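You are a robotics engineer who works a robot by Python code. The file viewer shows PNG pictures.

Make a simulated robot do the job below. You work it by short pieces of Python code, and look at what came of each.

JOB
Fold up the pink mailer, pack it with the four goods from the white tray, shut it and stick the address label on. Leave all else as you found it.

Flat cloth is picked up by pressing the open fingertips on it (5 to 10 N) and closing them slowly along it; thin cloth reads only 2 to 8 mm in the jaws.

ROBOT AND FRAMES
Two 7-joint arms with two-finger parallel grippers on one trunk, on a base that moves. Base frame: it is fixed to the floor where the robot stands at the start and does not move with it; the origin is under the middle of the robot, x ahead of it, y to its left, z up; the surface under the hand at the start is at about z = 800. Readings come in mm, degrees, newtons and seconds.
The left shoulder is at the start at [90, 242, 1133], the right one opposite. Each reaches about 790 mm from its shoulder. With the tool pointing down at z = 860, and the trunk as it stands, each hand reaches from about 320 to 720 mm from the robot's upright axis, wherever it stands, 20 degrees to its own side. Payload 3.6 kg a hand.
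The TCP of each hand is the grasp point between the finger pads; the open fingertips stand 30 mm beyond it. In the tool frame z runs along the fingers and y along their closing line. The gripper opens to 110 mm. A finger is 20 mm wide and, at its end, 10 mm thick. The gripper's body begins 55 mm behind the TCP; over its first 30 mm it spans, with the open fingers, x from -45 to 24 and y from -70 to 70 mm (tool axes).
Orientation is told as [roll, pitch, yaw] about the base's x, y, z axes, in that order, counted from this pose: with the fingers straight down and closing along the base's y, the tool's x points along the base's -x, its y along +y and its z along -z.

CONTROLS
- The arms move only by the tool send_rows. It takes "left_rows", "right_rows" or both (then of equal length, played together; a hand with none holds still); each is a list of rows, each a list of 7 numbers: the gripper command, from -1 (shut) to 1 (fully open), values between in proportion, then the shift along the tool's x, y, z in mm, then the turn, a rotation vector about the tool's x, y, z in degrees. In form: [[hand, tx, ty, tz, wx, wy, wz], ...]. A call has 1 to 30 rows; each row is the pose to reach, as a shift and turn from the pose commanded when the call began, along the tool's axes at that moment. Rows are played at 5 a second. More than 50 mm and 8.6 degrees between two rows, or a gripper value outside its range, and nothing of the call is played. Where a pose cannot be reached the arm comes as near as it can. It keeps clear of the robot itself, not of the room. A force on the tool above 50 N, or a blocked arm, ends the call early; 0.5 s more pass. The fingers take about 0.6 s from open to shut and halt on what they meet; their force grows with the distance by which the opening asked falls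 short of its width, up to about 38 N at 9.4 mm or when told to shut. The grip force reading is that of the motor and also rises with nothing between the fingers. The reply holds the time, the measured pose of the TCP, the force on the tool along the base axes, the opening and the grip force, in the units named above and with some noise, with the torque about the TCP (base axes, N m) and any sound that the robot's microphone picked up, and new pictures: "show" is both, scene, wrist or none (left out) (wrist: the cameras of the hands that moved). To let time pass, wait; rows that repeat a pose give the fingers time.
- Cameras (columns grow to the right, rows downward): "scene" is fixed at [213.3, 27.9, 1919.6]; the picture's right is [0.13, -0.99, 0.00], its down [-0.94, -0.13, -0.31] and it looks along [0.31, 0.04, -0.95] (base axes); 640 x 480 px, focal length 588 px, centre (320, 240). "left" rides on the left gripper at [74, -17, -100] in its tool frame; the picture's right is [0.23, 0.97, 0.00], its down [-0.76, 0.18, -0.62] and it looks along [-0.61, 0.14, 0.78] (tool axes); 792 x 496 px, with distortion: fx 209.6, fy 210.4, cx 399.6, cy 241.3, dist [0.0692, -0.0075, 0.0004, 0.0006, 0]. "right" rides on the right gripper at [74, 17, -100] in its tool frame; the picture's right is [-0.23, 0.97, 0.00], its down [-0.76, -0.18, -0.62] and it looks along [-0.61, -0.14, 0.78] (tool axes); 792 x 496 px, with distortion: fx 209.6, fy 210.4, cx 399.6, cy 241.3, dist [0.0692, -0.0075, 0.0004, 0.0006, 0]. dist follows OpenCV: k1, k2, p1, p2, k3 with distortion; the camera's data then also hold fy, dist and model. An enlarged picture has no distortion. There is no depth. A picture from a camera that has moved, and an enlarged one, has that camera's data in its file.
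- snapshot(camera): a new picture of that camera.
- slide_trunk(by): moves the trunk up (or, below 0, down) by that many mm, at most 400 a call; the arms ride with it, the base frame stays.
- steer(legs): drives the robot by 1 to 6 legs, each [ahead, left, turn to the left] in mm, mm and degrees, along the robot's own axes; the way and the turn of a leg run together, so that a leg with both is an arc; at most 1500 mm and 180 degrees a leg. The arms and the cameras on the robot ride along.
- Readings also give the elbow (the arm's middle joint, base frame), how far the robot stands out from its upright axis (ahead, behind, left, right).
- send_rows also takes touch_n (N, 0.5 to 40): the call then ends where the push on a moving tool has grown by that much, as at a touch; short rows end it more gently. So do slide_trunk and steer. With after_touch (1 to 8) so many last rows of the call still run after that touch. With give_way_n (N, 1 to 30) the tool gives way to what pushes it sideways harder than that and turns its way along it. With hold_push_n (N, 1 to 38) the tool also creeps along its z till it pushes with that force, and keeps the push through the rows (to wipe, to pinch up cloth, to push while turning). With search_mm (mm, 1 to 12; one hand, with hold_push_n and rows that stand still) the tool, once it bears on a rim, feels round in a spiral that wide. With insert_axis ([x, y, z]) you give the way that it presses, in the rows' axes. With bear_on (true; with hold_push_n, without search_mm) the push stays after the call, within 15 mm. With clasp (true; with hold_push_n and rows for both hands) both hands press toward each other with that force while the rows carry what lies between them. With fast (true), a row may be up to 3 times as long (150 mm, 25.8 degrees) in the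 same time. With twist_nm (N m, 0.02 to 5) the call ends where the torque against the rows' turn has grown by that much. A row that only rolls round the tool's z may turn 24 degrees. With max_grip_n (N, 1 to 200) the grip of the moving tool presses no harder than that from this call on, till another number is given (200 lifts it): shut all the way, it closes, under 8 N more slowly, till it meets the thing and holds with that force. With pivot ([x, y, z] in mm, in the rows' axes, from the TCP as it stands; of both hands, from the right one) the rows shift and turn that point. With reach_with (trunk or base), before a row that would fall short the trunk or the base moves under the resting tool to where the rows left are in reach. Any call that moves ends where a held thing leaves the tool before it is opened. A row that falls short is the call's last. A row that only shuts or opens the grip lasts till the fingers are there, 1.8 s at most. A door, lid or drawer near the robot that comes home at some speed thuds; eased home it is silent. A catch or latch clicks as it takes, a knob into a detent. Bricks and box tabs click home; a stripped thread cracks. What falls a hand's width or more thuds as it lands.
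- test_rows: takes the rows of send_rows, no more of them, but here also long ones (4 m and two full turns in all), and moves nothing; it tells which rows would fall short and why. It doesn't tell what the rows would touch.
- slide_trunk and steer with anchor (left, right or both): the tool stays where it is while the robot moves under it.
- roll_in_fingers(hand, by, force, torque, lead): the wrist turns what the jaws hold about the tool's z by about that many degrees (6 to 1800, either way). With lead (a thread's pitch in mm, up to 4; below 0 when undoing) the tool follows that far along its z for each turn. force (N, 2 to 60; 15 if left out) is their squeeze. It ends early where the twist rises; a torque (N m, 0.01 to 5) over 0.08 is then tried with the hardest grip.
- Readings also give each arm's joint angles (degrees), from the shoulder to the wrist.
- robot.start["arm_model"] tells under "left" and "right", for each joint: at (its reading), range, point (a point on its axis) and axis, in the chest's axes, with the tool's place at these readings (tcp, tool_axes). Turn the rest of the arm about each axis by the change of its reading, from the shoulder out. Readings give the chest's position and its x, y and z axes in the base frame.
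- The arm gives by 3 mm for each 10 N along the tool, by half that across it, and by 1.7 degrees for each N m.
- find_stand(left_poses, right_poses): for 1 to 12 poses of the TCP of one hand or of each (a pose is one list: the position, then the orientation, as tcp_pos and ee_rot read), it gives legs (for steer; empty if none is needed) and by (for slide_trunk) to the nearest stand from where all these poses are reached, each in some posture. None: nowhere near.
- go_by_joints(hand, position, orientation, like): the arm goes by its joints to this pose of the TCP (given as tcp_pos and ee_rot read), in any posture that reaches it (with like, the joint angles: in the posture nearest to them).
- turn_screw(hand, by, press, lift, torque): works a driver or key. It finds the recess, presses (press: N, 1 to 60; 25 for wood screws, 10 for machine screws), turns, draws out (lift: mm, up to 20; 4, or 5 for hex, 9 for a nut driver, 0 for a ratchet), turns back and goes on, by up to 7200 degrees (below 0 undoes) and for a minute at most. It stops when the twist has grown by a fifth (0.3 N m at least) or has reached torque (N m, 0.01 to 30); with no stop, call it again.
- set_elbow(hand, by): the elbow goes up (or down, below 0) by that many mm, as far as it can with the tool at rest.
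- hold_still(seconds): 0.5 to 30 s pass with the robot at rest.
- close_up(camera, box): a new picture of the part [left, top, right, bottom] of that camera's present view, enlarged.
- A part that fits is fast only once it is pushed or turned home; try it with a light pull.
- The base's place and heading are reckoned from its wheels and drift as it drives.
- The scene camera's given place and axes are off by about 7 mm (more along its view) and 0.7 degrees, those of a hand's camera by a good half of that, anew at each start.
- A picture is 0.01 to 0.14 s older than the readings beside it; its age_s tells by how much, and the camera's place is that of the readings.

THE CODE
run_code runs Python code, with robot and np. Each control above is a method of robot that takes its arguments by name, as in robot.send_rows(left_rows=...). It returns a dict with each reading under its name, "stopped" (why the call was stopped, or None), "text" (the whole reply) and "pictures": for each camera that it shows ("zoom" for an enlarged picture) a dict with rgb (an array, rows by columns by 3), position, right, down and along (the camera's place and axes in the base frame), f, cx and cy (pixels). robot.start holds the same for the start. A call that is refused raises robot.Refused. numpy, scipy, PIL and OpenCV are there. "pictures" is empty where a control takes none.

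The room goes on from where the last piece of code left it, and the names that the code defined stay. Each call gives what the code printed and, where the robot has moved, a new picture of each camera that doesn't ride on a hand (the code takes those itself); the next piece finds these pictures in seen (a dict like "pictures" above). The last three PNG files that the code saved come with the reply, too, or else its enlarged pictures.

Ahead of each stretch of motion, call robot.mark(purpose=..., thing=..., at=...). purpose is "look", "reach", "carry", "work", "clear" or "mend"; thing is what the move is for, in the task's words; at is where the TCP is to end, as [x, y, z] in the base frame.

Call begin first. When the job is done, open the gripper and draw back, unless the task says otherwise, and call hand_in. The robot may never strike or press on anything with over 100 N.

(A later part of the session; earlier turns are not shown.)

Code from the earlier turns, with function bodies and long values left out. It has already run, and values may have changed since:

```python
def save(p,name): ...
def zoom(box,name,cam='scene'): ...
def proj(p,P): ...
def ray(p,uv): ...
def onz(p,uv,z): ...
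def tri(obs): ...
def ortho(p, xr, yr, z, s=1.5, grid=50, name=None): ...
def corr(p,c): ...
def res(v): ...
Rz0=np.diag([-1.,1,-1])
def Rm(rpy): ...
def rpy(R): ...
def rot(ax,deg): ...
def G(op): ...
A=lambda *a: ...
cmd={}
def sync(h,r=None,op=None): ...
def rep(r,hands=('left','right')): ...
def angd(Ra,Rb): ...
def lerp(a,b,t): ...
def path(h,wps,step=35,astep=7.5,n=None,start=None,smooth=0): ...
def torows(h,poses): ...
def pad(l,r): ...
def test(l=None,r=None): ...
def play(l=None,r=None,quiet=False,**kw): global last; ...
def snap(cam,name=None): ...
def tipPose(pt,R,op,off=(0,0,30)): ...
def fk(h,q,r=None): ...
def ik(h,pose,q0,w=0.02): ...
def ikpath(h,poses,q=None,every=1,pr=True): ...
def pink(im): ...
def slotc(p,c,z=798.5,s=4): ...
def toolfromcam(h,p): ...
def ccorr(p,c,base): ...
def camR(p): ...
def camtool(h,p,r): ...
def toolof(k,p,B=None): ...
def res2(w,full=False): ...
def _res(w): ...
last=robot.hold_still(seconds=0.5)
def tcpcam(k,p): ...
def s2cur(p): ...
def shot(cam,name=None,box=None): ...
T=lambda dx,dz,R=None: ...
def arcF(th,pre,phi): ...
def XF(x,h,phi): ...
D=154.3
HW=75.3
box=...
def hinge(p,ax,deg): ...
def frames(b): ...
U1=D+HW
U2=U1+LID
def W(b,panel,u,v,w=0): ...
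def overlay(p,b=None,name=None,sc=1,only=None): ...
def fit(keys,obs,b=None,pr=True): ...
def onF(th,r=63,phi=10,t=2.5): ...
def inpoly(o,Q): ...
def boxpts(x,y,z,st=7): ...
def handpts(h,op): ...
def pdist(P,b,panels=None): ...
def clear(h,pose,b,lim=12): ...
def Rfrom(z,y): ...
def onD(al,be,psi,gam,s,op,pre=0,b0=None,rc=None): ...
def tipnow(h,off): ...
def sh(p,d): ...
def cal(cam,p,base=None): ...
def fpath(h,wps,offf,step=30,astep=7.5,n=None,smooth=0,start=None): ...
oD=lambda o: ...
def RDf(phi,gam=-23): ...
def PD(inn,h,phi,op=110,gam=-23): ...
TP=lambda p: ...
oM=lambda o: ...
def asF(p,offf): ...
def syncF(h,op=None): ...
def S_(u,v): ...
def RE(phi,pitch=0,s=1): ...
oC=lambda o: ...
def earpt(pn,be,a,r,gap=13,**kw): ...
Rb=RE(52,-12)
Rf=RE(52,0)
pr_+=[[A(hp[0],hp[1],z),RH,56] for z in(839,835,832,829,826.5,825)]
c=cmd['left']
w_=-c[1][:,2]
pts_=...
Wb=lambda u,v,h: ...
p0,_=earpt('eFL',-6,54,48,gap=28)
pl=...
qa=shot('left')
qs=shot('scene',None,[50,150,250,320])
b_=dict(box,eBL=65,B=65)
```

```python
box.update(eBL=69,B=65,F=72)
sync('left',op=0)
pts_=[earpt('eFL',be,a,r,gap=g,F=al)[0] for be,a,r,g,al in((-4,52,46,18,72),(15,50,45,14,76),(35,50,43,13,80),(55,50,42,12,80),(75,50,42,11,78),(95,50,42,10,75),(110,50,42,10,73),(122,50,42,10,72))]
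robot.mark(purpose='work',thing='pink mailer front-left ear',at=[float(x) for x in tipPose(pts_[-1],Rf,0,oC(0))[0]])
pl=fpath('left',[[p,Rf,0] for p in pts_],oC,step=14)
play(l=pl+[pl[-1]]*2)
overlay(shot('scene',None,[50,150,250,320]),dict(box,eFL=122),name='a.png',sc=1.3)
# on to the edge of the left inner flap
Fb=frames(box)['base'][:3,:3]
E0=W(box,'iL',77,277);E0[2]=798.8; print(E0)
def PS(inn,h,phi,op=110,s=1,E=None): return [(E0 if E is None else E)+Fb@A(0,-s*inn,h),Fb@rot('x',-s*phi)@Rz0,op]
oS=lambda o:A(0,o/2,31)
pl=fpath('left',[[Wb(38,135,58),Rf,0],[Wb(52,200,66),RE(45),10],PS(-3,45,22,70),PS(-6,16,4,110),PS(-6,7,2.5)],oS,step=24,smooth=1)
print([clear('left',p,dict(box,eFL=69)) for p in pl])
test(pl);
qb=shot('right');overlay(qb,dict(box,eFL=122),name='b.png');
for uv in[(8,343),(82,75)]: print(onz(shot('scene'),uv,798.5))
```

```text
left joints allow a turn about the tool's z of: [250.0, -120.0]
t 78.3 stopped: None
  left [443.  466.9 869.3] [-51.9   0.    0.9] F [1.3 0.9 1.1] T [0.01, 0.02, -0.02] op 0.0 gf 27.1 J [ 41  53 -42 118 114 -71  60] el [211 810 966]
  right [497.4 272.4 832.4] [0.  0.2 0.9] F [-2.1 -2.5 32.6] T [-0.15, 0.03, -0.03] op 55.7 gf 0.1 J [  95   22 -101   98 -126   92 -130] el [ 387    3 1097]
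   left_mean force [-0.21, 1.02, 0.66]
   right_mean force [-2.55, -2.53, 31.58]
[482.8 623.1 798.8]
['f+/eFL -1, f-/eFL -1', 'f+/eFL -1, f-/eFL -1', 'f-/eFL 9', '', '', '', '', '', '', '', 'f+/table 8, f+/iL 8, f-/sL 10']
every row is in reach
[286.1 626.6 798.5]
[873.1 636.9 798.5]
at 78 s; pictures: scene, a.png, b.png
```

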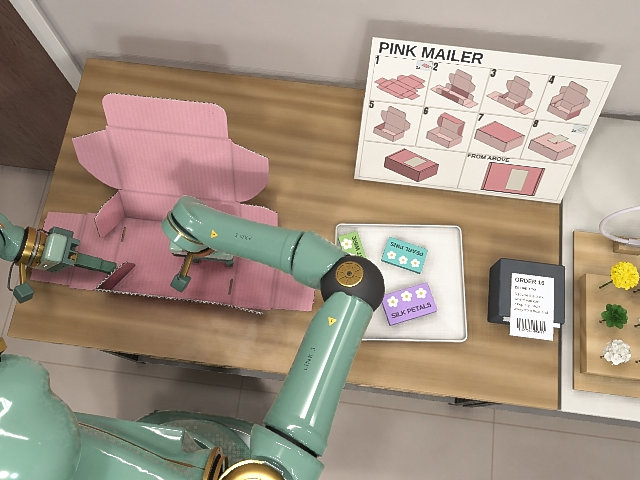

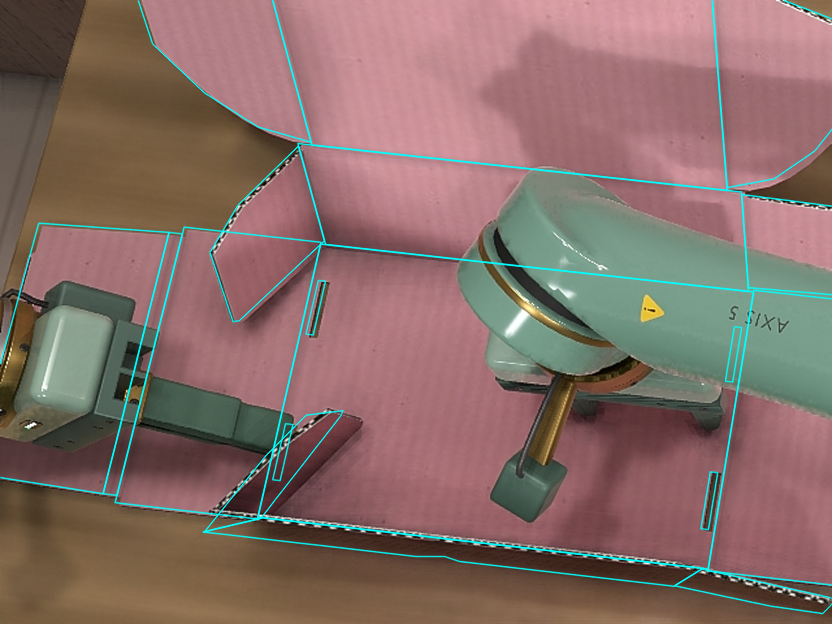

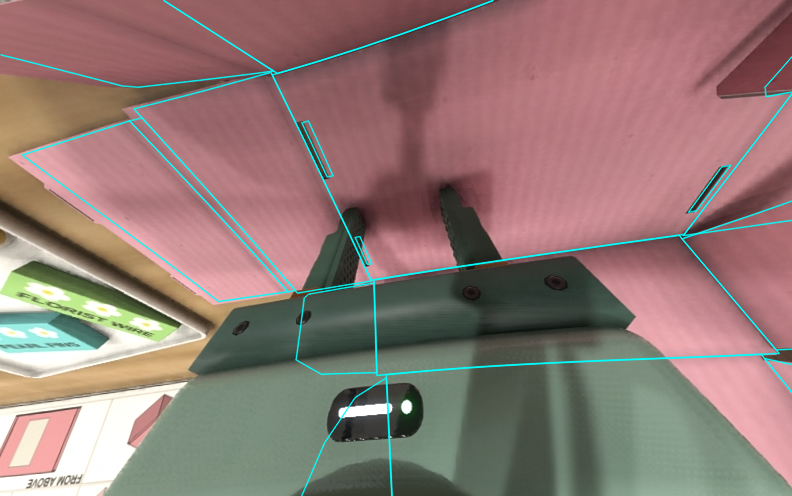

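```python
sync('left',op=0)
c=cmd['right']
pl=fpath('left',[[Wb(38,135,58),Rf,0],[Wb(54,205,64),RE(54),5],[Wb(70,290,45),RE(60),25],[Wb(77,325,10),RE(65),45],[Wb(77,322,-14),RE(65),45]],oS,step=26,smooth=1)
n=len(pl);print(n)
pr_=[c]*3+[[c[0]+A(0,33*(i+1)/6,0),c[1],c[2]] for i in range(6)]
pr_+= [[c[0]+A(0,30,0),c[1],c[2]]]
robot.mark(purpose='reach',thing='pink mailer left side wall',at=[float(x) for x in pl[-1][0]])
test(pl,pr_)
play(pl,pr_)
qa=shot('left','a.png');qb=shot('right','b.png');qs=shot('scene','c.png',[10,150,310,340])
```

```text
11
every row is in reach
left joints allow a turn about the tool's z of: [260.0, -150.0] | right joints allow a turn about the tool's z of: [330.0, -40.0] | stops so far: 1, the hardest at 65 N | stopped in row 7 (right hand): the force on the tool passed its limit at 65 N (the readings are from after the stop); the commanded pose is now the measured one
t 80.0 stopped: stopped in row 7 (right hand): the force on the tool passed its limit at 65 N (the readings are from after the stop); the commanded pose is now the measured one
  left [463.7 584.8 884.2] [-54.6  -0.1   1. ] F [-0.1  0.7  0.2] T [0.0, -0.01, -0.03] op 18.9 gf 0.1 J [ 36  66 -33 106 139 -78  39] el [ 173  855 1013]
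  right [498.5 277.  832.9] [-0.1  0.   0.9] F [-0.6 -0.3  0. ] T [0.06, 0.02, -0.01] op 56.1 gf 0.1 J [  95   20 -101   97 -126   92 -130] el [ 394    8 1098]
at 80 s; hardest force stop 65 N; pictures: scene, a.png, b.png, c.png
```

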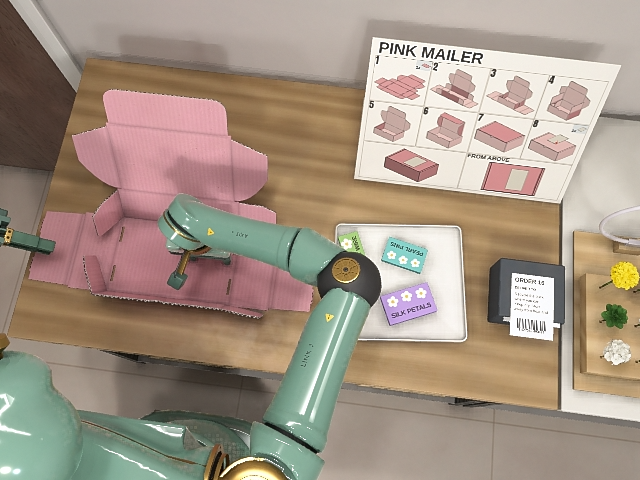

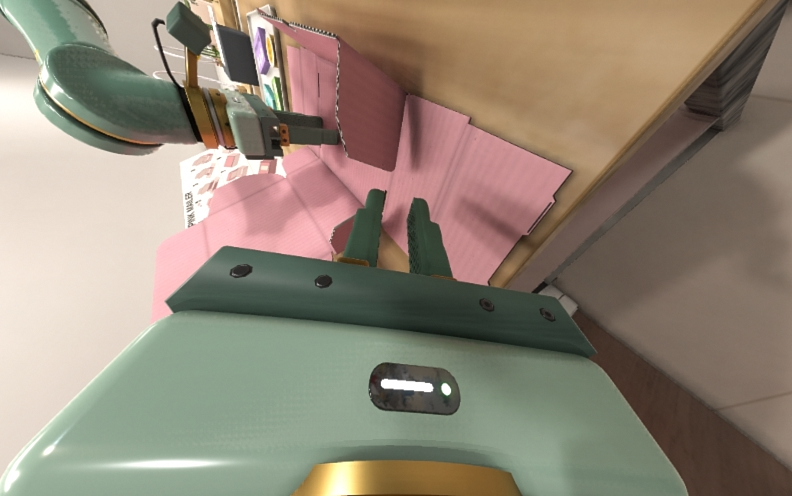

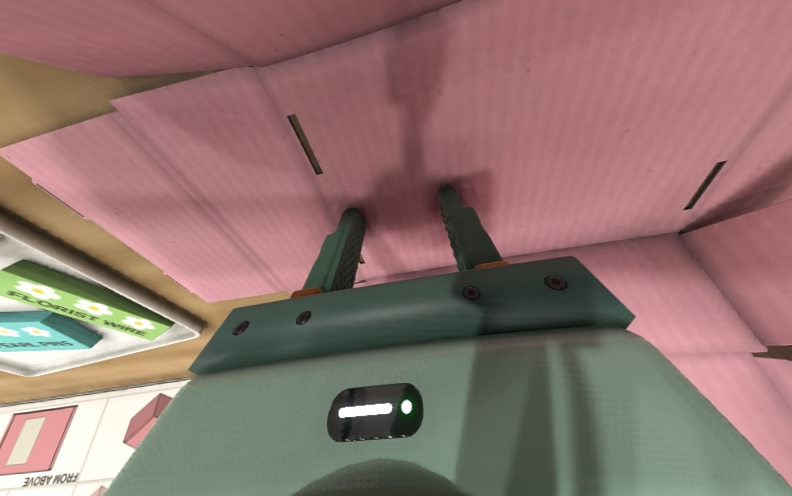

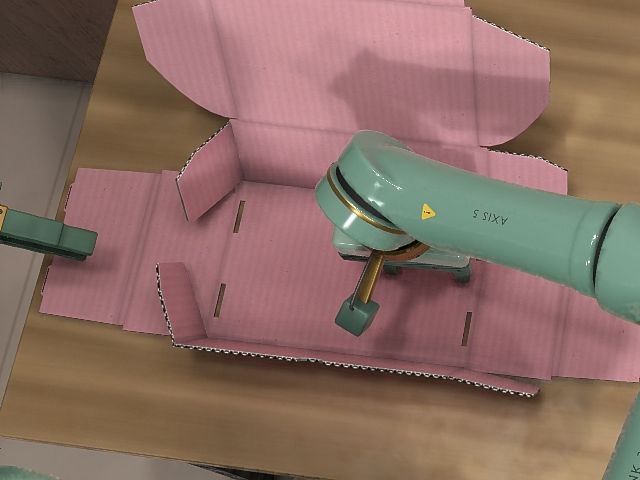

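```python
sync('left',op=19);sync('right',op=56)
c=cmd['right']
robot.mark(purpose='mend',thing='pink mailer (slide left)',at=[498,305,833])
play(r=[c]*2+[[c[0]+A(0,d,0),c[1],56] for d in(3,8,14,20,25,28,28)],hold_push_n=8)
qa=shot('left','a.png');qb=shot('right','b.png');qs=shot('scene','c.png',[10,150,310,340])
```

```text
right joints allow a turn about the tool's z of: [320.0, -40.0] | stops so far: 1, the hardest at 65 N
t 82.1 stopped: None
  left [463.4 584.4 884.1] [-54.6  -0.1   0.9] F [ 0.2  0.3 -0.8] T [0.02, -0.01, -0.02] op 18.9 gf 0.0 J [ 36  65 -33 106 139 -78  39] el [ 172  851 1014]
  right [498.5 305.9 832.3] [0.  0.1 0.9] F [ 0.4 -3.5  7.9] T [-0.01, 0.01, 0.05] op 55.7 gf 0.0 J [  95   16 -101   94 -126   93 -129] el [ 398   37 1096]
at 82 s; pictures: scene, a.png, b.png, c.png
```

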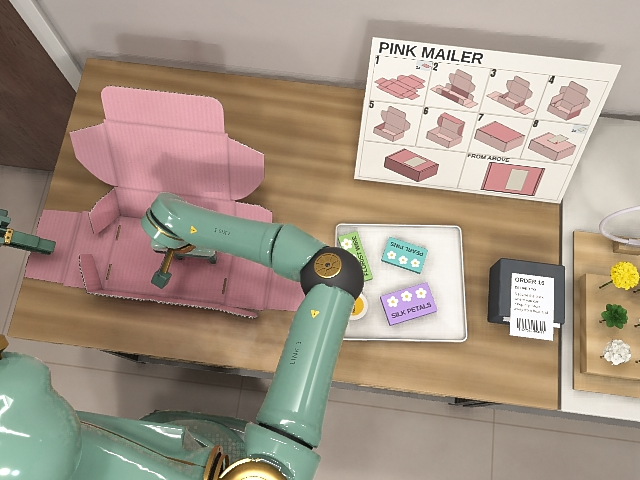

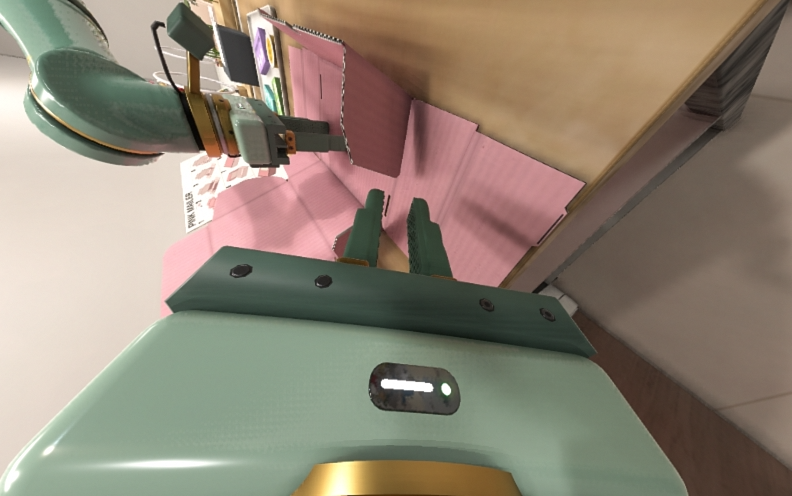

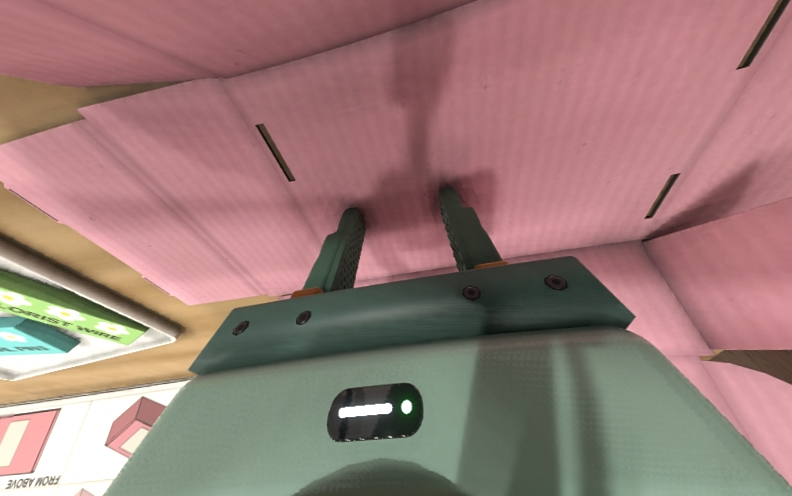

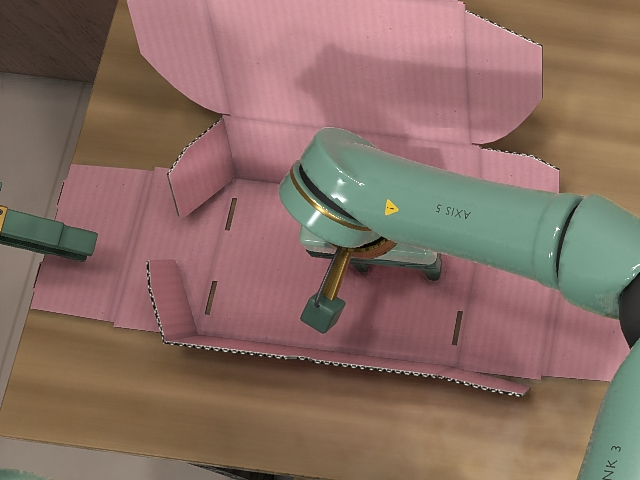

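```python
ob=[(qs,(231,214),'base',117.9,115),(qs,(211,298),'base',36.3,115),(qs,(457,328),'base',36.3,-115),(qb,(275,153),'base',36.3,-115),(qb,(662,196),'base',117.9,115),
 (qs,(30,309),'iL',6,277),(qs,(68,165),'iL',D-6,277),(qa,(584,183),'iL',6,277),
 (qs,(240,353),'F',(-HW,0,-1.5),(-HW,100,-1.5)),(qs,(400,370),'F',(-HW,0,-1.5),(-HW,100,-1.5)),
 (qs,(224,116),'lid',U1,110),(qs,(475,145),'lid',U1,-110),(qs,(464,10),'lid',U2,-110),
 (qs,(168,171),'eBL',D+58,190,-1.5),(qs,(147,262),'eFL',-58,190,-1.5)]
box.update(eFL=69,y=357)
fit(['x','y','yaw','F','B','lid','eBL','eFL'],ob)
overlay(qs,name='a.png',sc=1.5);overlay(qa,name='b.png')
print(W(box,'iL',77,277),[onz(qa,uv,798.5) for uv in((785,0),(600,167),(510,272))],[onz(qs,uv,798.5) for uv in((25,325),(75,150))])
```

```text
{'x': 410.8, 'y': 354.6, 'yaw': 0.7, 'F': 74.4, 'B': 60.4, 'lid': 4.0, 'eBL': 67.7, 'eFL': 65.3} max res 5.7
[484.3 632.5 800.7] [array([348.9, 637.8, 798.5]), array([406. , 629.9, 798.5]), array([489.1, 630.6, 798.5])] [array([398.8, 633. , 798.5]), array([571.1, 634.7, 798.5])]
at 82 s; pictures: a.png, b.png
```

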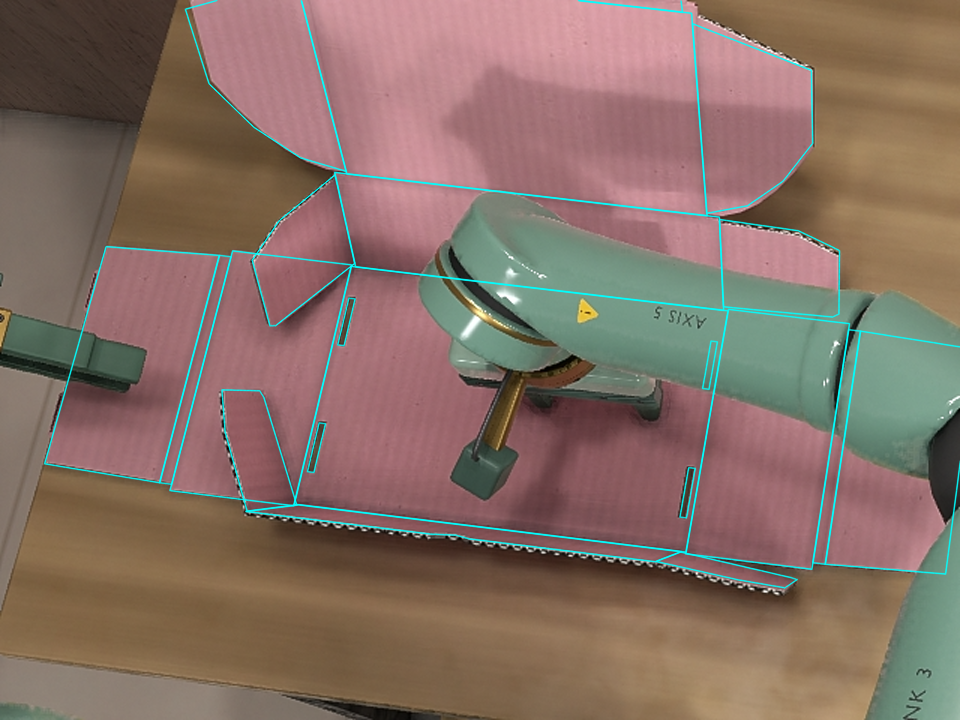

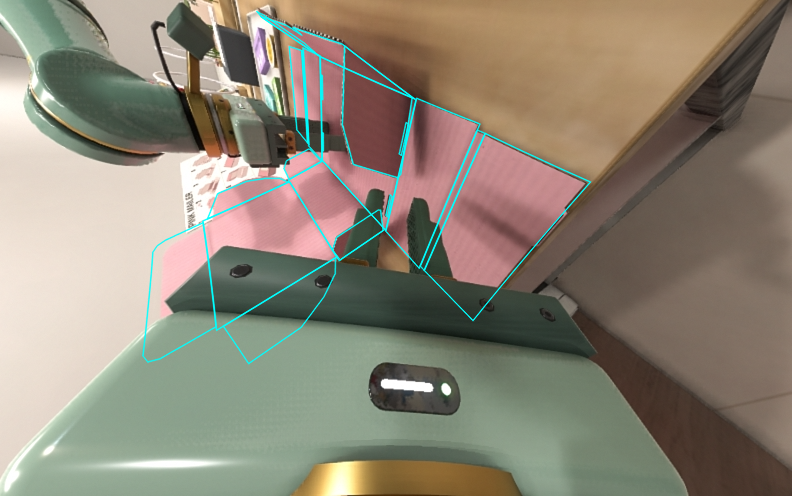

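```python
box.update(lid=2,B=61)
syncF('right');c=cmd['right'];c0=[np.array(last['right_tcp_pos']),c[1],56]
Fb=frames(box)['base'][:3,:3]
E0=W(box,'iL',77,277);E0[2]=798.6
sync('left',op=19)
pl=fpath('left',[PS(10,42,35,60),PS(-7,16,8,110),PS(-7,6,2.5)],oS,step=20,smooth=0)
print([clear('left',p,box) for p in pl])
pr_=[[c0[0]+A(0,0,-d),c[1],56] for d in(3,4.5,6,7)]
robot.mark(purpose='reach',thing='pink mailer left side wall',at=[float(x) for x in pl[-1][0]])
play(pl,pr_)
print(tipnow('left',oS(110)),E0)
qa=shot('left');overlay(qa,name='a.png');shot('left','b.png',[430,170,520,260]);
```

```text
['', '', '', '', '', '', '', 'f+/iL 8, f-/table 11, f-/sL 9']
left joints allow a turn about the tool's z of: [280.0, -80.0] | right joints allow a turn about the tool's z of: [320.0, -40.0] | stops so far: 1, the hardest at 65 N
t 84.9 stopped: None
  left [481.8 585.8 838.5] [-2.4 -0.1  0.7] F [ 0.3  0.8 -0.3] T [0.0, 0.03, 0.0] op 110.0 gf 0.1 J [  65   53  -63  112  107 -113   91] el [ 267  808 1021]
  right [498.4 305.9 832.1] [ 0.  -0.1  0.9] F [-1.9 -0.1 19.4] T [-0.01, 0.05, 0.0] op 55.7 gf 0.0 J [  95   16 -101   94 -126   92 -129] el [ 398   37 1096]
[481.2 639.5 805.2] [484.3 632.5 798.6]
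at 85 s; pictures: scene, a.png, b.png
```

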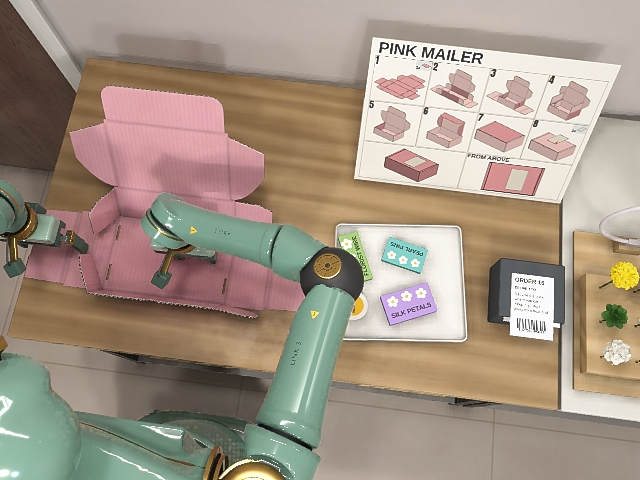

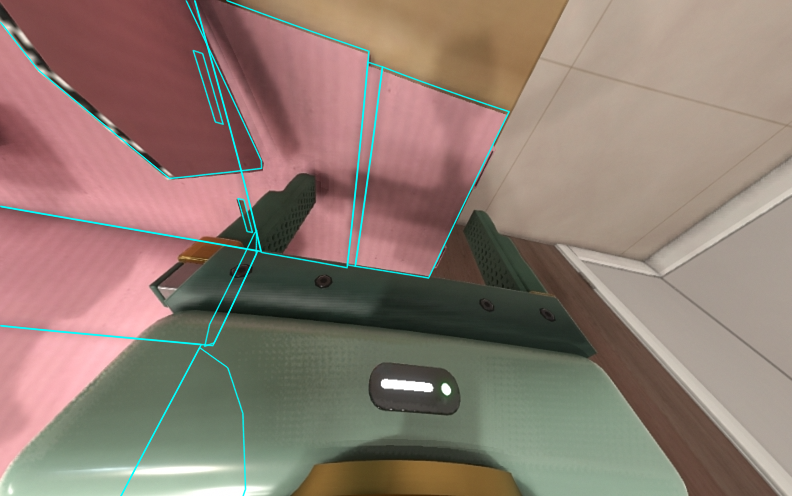

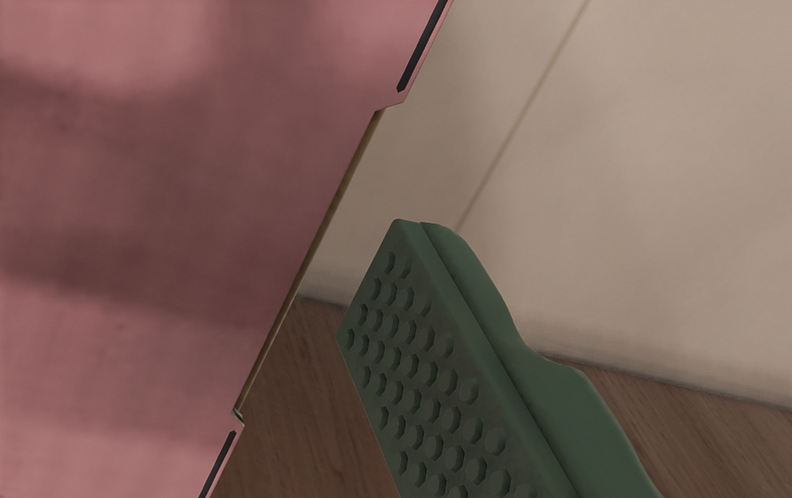

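```python
sync('left');c=cmd['right']
TS=lambda p:tipPose(p[0],p[1],p[2],oS(p[2]))
robot.mark(purpose='work',thing='pink mailer left side wall',at=[484,574,832])
pl=[TS(PS(*a)) for a in((-5,2.5,2.5),(-3,0.3,2.5),(-1,0,2.5),(1,-.6,2.5),(3,-1.2,2.5),(4.5,-1.2,2.5),(4.5,-1.2,2.5),(4.5,-1.2,2.5))]
play(pl,[[c[0]+A(0,0,-2.5),c[1],56]])
print(tipnow('left',oS(110)),E0)
shot('left','b.png',[430,170,520,260]);
```

```text
left joints allow a turn about the tool's z of: [280.0, -80.0] | right joints allow a turn about the tool's z of: [320.0, -40.0] | stops so far: 1, the hardest at 65 N
t 86.6 stopped: None
  left [485.8 578.7 832.5] [-1.6 -0.2  1. ] F [-1.4  8.6  0.4] T [0.35, 0.05, -0.01] op 110.1 gf 0.5 J [  65   51  -64  111  106 -113   92] el [ 272  800 1017]
  right [498.4 306.  832.1] [ 0.  -0.1  0.9] F [-2.  -2.8 26.7] T [-0.02, 0.09, 0.03] op 55.7 gf 0.1 J [  95   16 -101   94 -126   92 -129] el [ 398   37 1096]
   left_mean force [-0.11, 7.88, 1.44]
   right_mean force [-1.17, -3.11, 26.63]
[485.  632.8 800. ] [484.3 632.5 798.6]
at 87 s; pictures: scene, b.png
```

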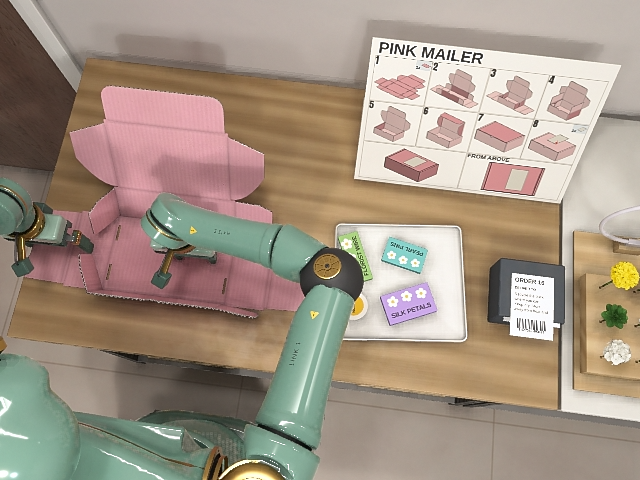

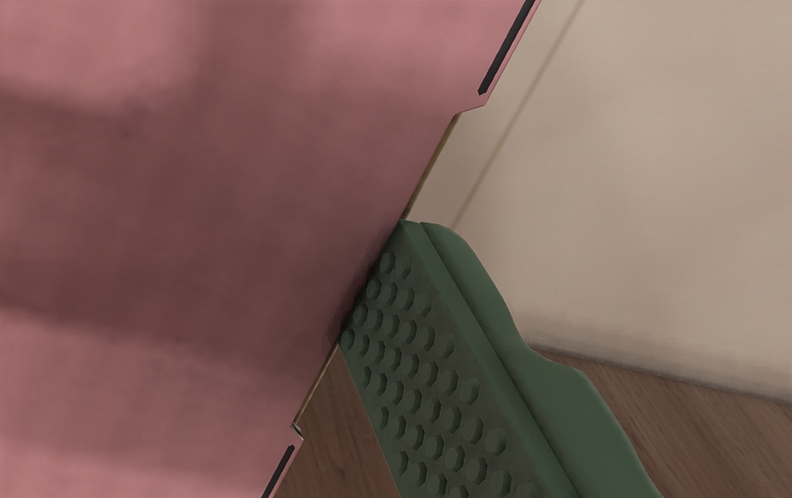

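```python
pl=[TS(PS(*a)) for a in((2,-2,2.5),(1.5,-3.2,2.5),(3,-3.2,2.5),(4.5,-3.2,2.5),(4.5,-3.2,2.5),(4.5,-3.2,2.5))]
play(pl)
print(tipnow('left',oS(110)),E0)
shot('left','b.png',[430,170,520,260]);
```

```text
left joints allow a turn about the tool's z of: [280.0, -80.0] | stops so far: 1, the hardest at 65 N
t 87.9 stopped: None
  left [487.  578.  831.7] [-1.5 -0.2  0.8] F [ 0.7 10.   3.8] T [0.34, -0.01, -0.1] op 110.1 gf 0.5 J [  65   51  -64  111  105 -113   92] el [ 272  800 1017]
  right [498.4 305.9 832.1] [ 0.  -0.1  0.9] F [-1.7 -3.2 26.9] T [0.01, 0.09, 0.0] op 55.7 gf 0.0 J [  95   16 -101   94 -126   92 -129] el [ 396   33 1094]
   left_mean force [1.71, 9.02, 4.02]
   right_mean force [-1.48, -3.74, 26.24]
[486.4 632.2 799.3] [484.3 632.5 798.6]
at 88 s; pictures: scene, b.png
```

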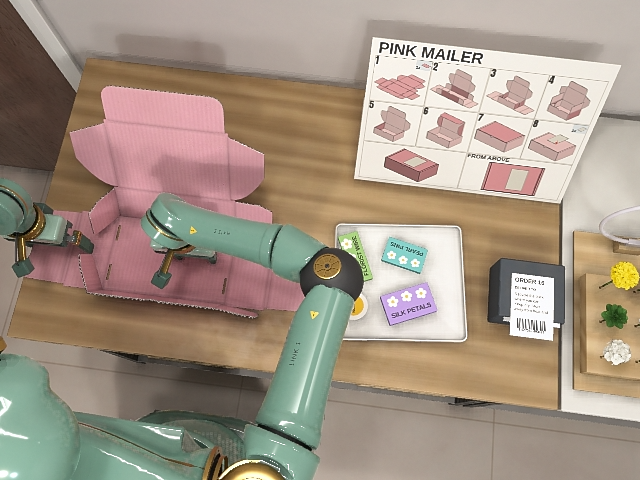

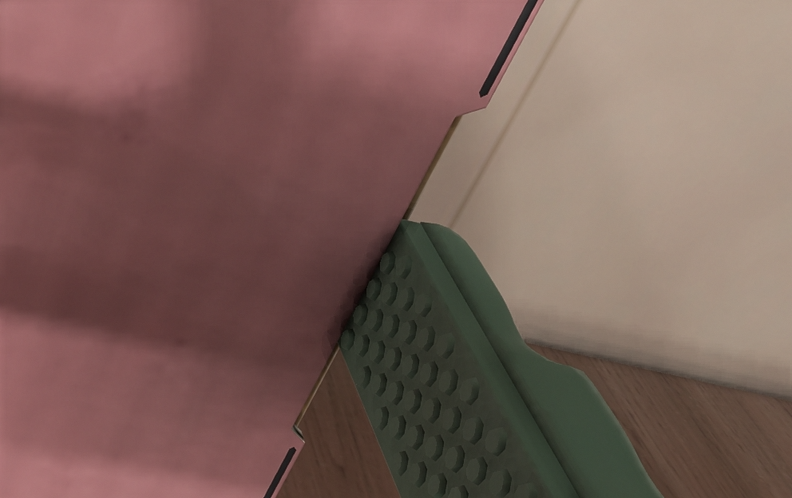

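```python
pry=[PS(i,h-1.6,p) for i,h,p in((4.5,.3,7),(4.5,1.9,13),(4.6,3.3,19),(4.8,4.8,26),(5.2,6.3,33),(5.8,8,40),(7,9.5,47),(9,11,54),(13,12.5,59),(21,14.5,63))]
play(l=[TS(p) for p in pry])
print(tipnow('left',oS(110)),E0)
qa=shot('left','a.png');
```

```text
left joints allow a turn about the tool's z of: [260.0, -150.0] | stops so far: 1, the hardest at 65 N
t 90.3 stopped: None
  left [485.7 623.  877.2] [-60.6  -0.3   1.1] F [-0.1 21.6  2.7] T [1.35, -0.05, -0.11] op 110.1 gf 0.2 J [ 36  62 -31  93 150 -87  31] el [ 180  845 1000]
  right [498.4 304.5 831.8] [-0.1 -0.1  0.9] F [ -0.5 -10.   27.5] T [-0.01, 0.1, 0.11] op 55.6 gf 0.1 J [  95   16 -101   94 -126   92 -129] el [ 398   34 1098]
[486.  623.  814.1] [484.3 632.5 798.6]
at 90 s; pictures: scene, a.png
```

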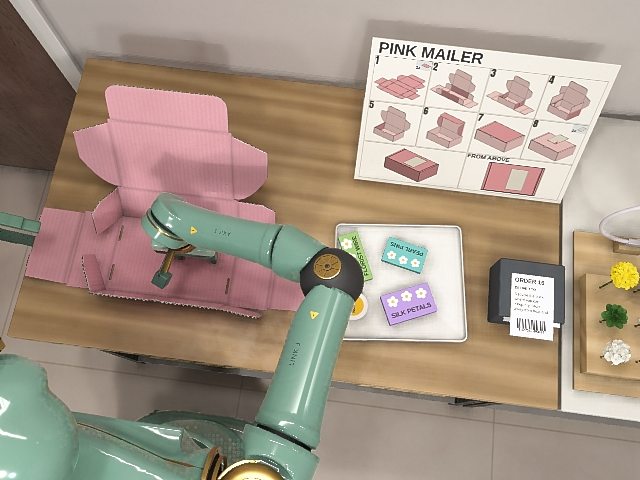

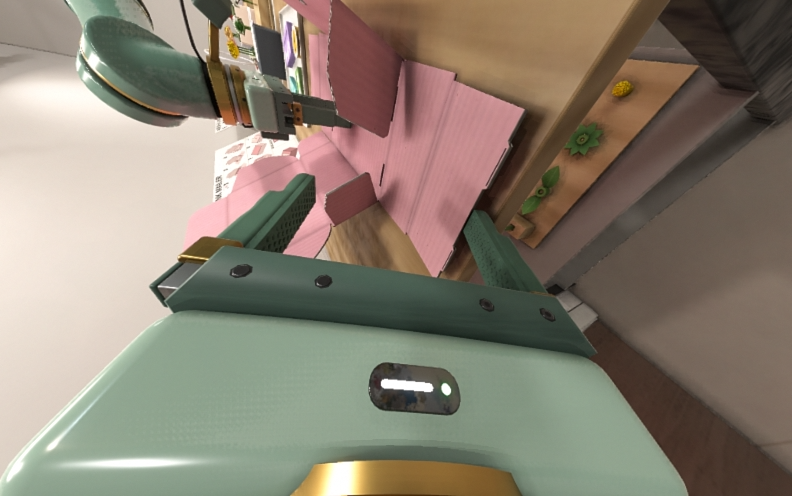

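```python
shot('left','a.png',[430,170,520,260]);
```

```text
at 90 s; pictures: a.png
```

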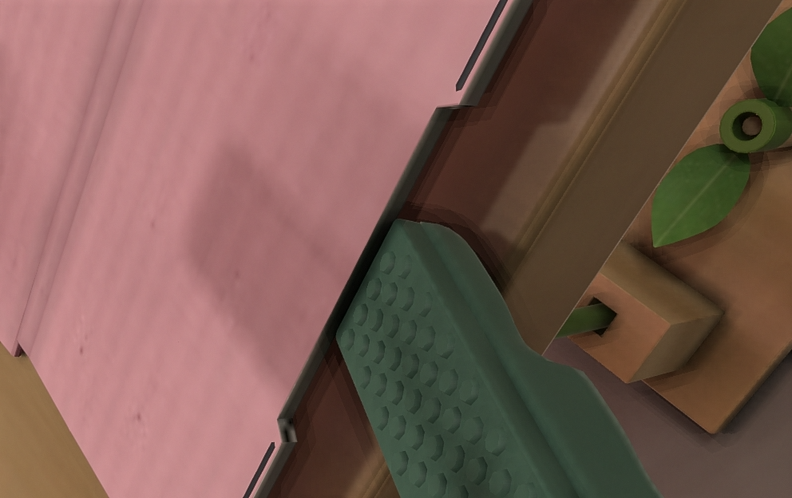

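```python
# hinge in the (in,h) coordinates of PS; the tip now stands at in=9.5,h=14
Hin=9.5+75; 
def arcS(rho,pre,phi=63,op=110,R_=76):
    t=np.radians(rho); return PS(Hin-(R_-pre)*np.cos(t),(R_-pre)*np.sin(t)+0.3,phi,op)
pl=[TS(arcS(*a)) for a in((13,9),(17,7.5),(23,6.5),(30,6),(38,5.5),(47,5.5),(56,5.5),(65,5.5),(65,5.5),(65,5.5))]
play(l=pl)
print(tipnow('left',oS(110)))
qa=shot('left','a.png');shot('left','b.png',[400,150,520,260]);
```

```text
left joints allow a turn about the tool's z of: [270.0, -150.0] | stops so far: 1, the hardest at 65 N
t 92.4 stopped: None
  left [484.5 582.7 930.1] [-62.1  -0.2   0.9] F [ 1.7  7.4 10.8] T [0.45, 0.01, -0.09] op 109.4 gf 0.1 J [ 41  63 -32 102 149 -83  40] el [ 189  841 1011]
  right [498.4 304.2 831.8] [-0.1 -0.3  0.8] F [-0.2 -6.  26.8] T [0.01, 0.1, 0.03] op 55.5 gf 0.0 J [  95   16 -101   94 -126   92 -129] el [ 396   33 1096]
   left_mean force [2.65, 7.14, 11.49]
   right_mean force [-0.34, -4.85, 26.19]
[484.7 581.  867. ]
at 92 s; pictures: scene, a.png, b.png
```

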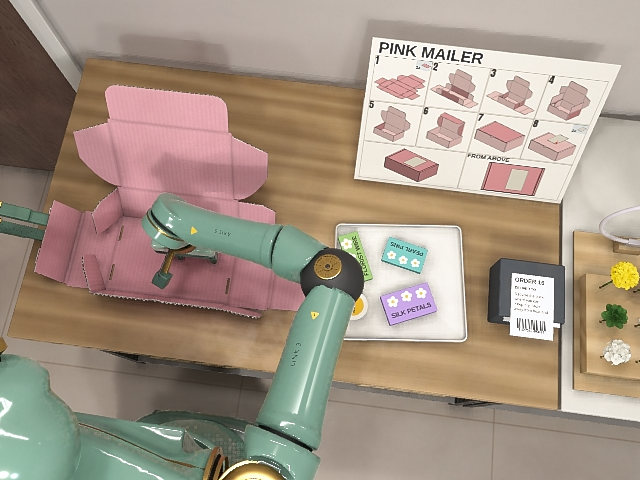

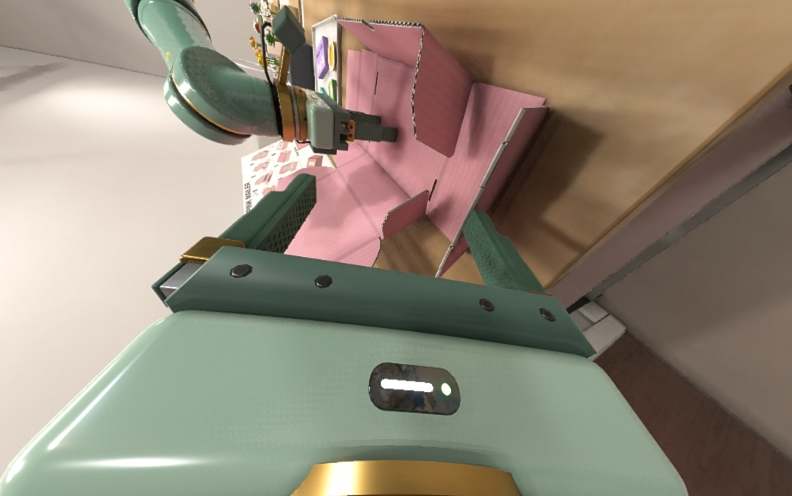

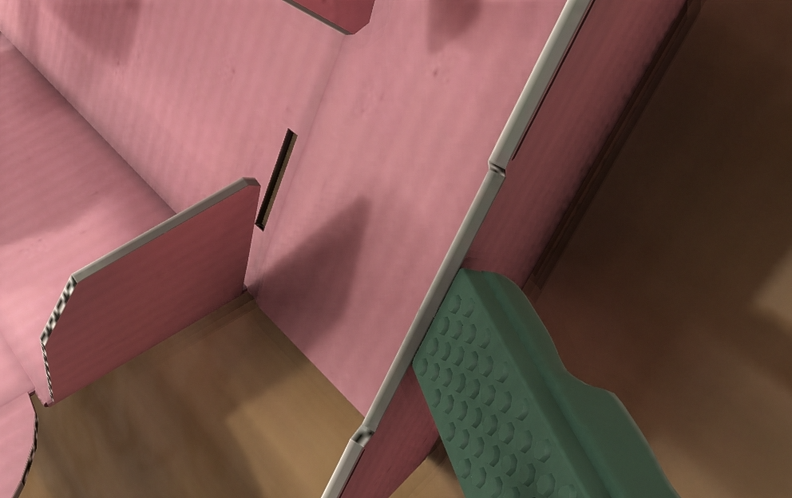

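```python
pl=[TS(arcS(*a)) for a in((73,4,65,100),(81,4,67,90),(89,5,68,80),(95,8,68,70),(96,11,68,70),(96,11,68,70),(96,11,68,70))]
play(l=pl)
print(tipnow('left',oS(70)))
qa=shot('left','a.png');qb=shot('right','b.png');qs=shot('scene','c.png',[10,150,310,340])
```

```text
left joints allow a turn about the tool's z of: [260.0, -150.0] | stops so far: 1, the hardest at 65 N
t 93.9 stopped: None
  left [487.6 555.2 909. ] [-67.8   0.    0.7] F [0.2 0.9 1.4] T [0.07, -0.01, -0.04] op 69.9 gf 0.0 J [ 37  58 -31 100 148 -80  36] el [194 830 984]
  right [498.4 304.3 831.8] [-0.1 -0.3  0.8] F [-0.7 -4.9 26. ] T [-0.02, 0.09, 0.07] op 55.5 gf 0.1 J [  95   16 -101   94 -126   92 -129] el [ 396   33 1096]
   left_mean force [-0.2, 1.63, 1.34]
   right_mean force [-0.6, -4.93, 25.95]
[487.8 539.7 864.9]
at 94 s; pictures: scene, a.png, b.png, c.png
```

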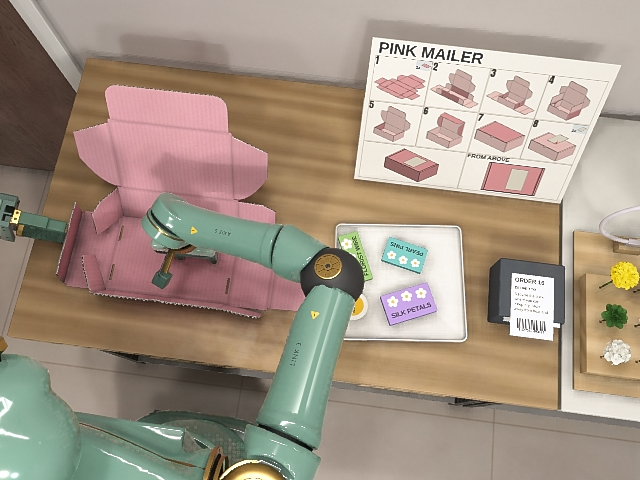

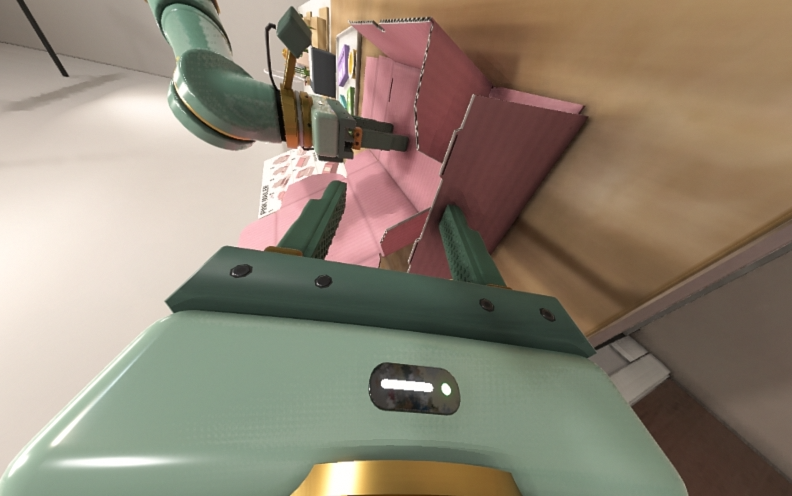

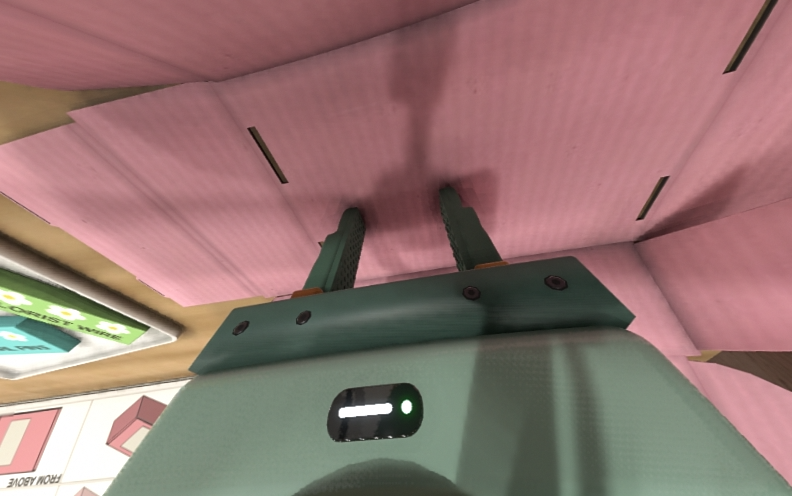

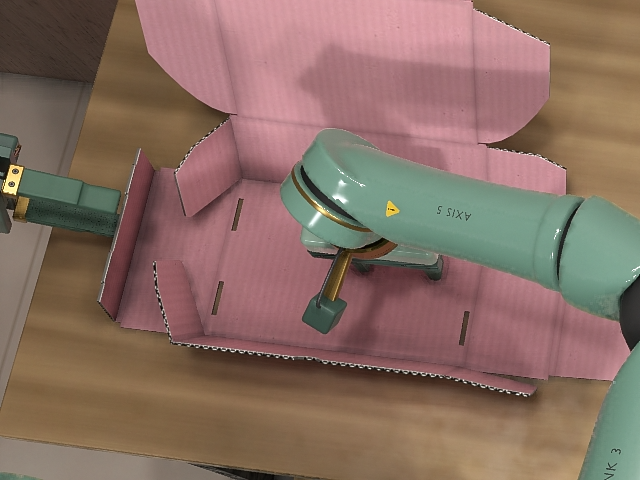

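```python
box.update(rL=49,iL=49,y=347)
ob=[(qs,(237,214),'base',117.9,115),(qs,(217,298),'base',36.3,115),(qs,(464,328),'base',36.3,-115),(qb,(268,155),'base',36.3,-115),(qb,(653,198),'base',117.9,115),
 (qs,(99,300),'iL',6,277,-1.5),(qs,(139,149),'iL',D-6,277,-1.5),(qa,(473,96),'iL',6,277,-3),(qa,(583,106),'sL',-1,197),
 (qs,(240,352),'F',(-HW,0,-1.5),(-HW,100,-1.5)),(qs,(400,369),'F',(-HW,0,-1.5),(-HW,100,-1.5)),
 (qs,(230,116),'lid',U1,110),(qs,(481,145),'lid',U1,-110),(qs,(471,10),'lid',U2,-110),
 (qs,(175,171),'eBL',D+58,190,-1.5),(qs,(154,262),'eFL',-58,190,-1.5)]
fit(['x','y','yaw','F','B','lid','eBL','eFL','iL'],ob)
overlay(qs,name='a.png',sc=1.5);overlay(qa,name='b.png')
Fb=frames(box)['base'][:3,:3]
def onI(sig,rho,tilt,d,op,s=1,b0=None,u=77,gap=0):
    "outer fingertip on the inner flap's outer face, d from the ridge; tilt>0 leans the hand outward"
    n='L' if s>0 else 'R'; b=dict(b0 or box);b['s'+n]=sig;b['r'+n]=b['i'+n]=rho/2
    for e in('eF'+n,'eB'+n): b[e]=max(b[e],90-(90-sig)*0.45)
    return [W(b,'i'+n,u,s*(204.5+d),-3-gap),Fb@rot('x',-s*tilt)@Rz0,op],b
seq=[(0,96,55,58,55),(0,93,35,50,36),(0,90,15,38,24),(0,88,4,24,14),(0,88,2,22,3),(10,88,-8,22,3),(22,82,-14,22,3),(36,70,-16,22,3),(52,55,-17,22,3),(68,40,-18,22,3)]
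for a in seq:
    p,b=onI(*a);print(a,p[0],clear('left',TS(p),b,10))
```

```text
{'x': 411.3, 'y': 348.8, 'yaw': 0.7, 'F': 74.6, 'B': 60.3, 'lid': 4.0, 'eBL': 67.8, 'eFL': 65.2, 'iL': 55.0} max res 6.2
(0, 96, 55, 58, 55) [486.  548.6 864.3] f+/iL -0
(0, 93, 35, 50, 36) [485.9 552.2 856.2] f+/iL -0
(0, 90, 15, 38, 24) [485.9 555.  844. ] f+/iL 0
(0, 88, 4, 24, 14) [485.9 555.9 829.8] f+/iL -0, f-/iL 9
(0, 88, 2, 22, 3) [485.9 555.8 827.8] f+/iL -0, f-/iL -0
(10, 88, -8, 22, 3) [485.9 549.8 842.3] f+/iL -0, f-/iL -0
(22, 82, -14, 22, 3) [486.  542.1 858.2] f+/iL -0, f-/iL 0
(36, 70, -16, 22, 3) [486.2 531.3 874.8] f+/iL 0, f-/iL -0
(52, 55, -17, 22, 3) [486.4 515.  890.4] f+/iL -0, f-/iL -0
(68, 40, -18, 22, 3) [486.6 495.  901.2] f+/iL -0, f-/iL 0
at 94 s; pictures: a.png, b.png
```

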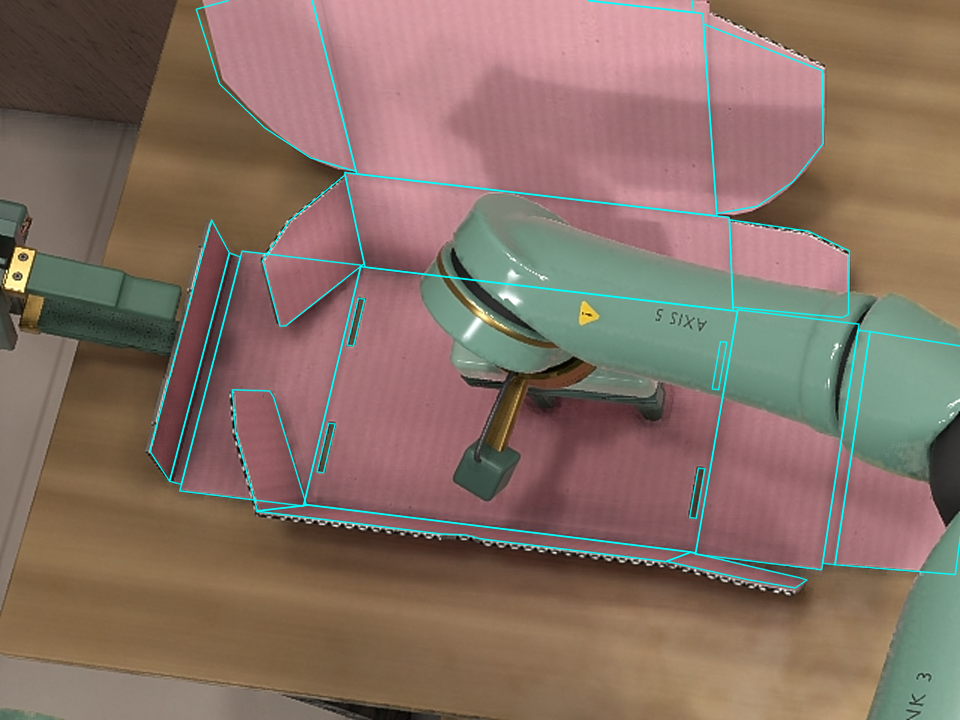

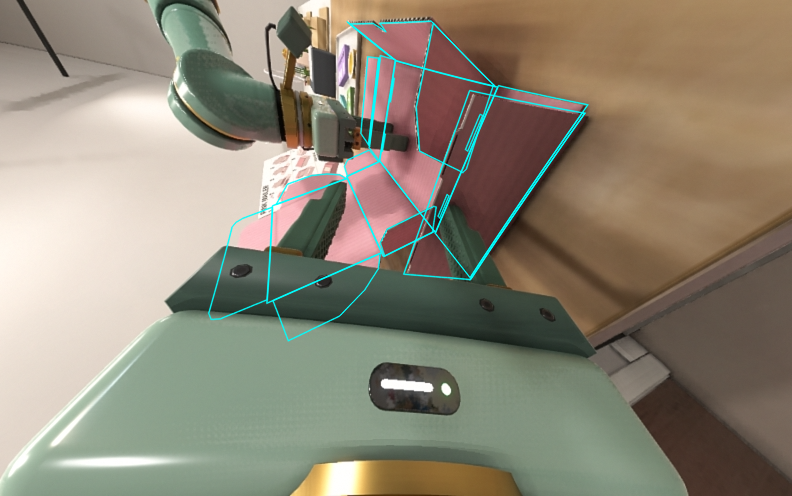

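```python
sync('left',op=70)
robot.mark(purpose='work',thing='pink mailer left side wall',at=[487,495,901])
pl=fpath('left',[onI(*a)[0] for a in seq[:4]],oS,step=12,astep=8)
p=TS(onI(*seq[4])[0]);pl+=[p,[p[0],p[1],0]]
play(l=pl,max_grip_n=20,quiet=True);print(last['left_opening'],last['left_ft_force'])
start=[p[0],p[1],3]
pl=fpath('left',[onI(*a)[0] for a in seq[5:]],oS,step=10,astep=6,start=start)
pl=[[a,b,0] for a,b,c in pl]
play(l=pl+[pl[-1]]*2)
b_=onI(*seq[-1])[1]
qa=shot('left');qs=shot('scene',None,[10,150,310,340]);overlay(qa,b_,name='a.png');overlay(qs,b_,name='b.png',sc=1.5);shot('right','c.png');
```

```text
left joints allow a turn about the tool's z of: [280.0, -80.0] | stops so far: 1, the hardest at 65 N
2.3 [1.0, -1.1, 0.7]
left joints allow a turn about the tool's z of: [310.0, -90.0] | stops so far: 1, the hardest at 65 N
t 99.9 stopped: None
  left [484.2 487.2 929.3] [17.8  0.4  1. ] F [-0.7 -0.4 -5.9] T [-0.11, 0.31, 0.0] op 2.8 gf 19.9 J [ 100   30  -91  108  134 -134  129] el [ 376  703 1127]
  right [498.9 305.2 833.6] [ 0.  -0.2  0.9] F [-1.3 -1.3 25.8] T [0.03, 0.08, 0.08] op 55.9 gf 0.2 J [  95   16 -101   94 -126   92 -129] el [ 397   34 1094]
   left_mean force [-1.26, -0.48, -5.25]
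   right_mean force [-0.99, -2.24, 25.91]
at 100 s; pictures: scene, a.png, b.png, c.png
```

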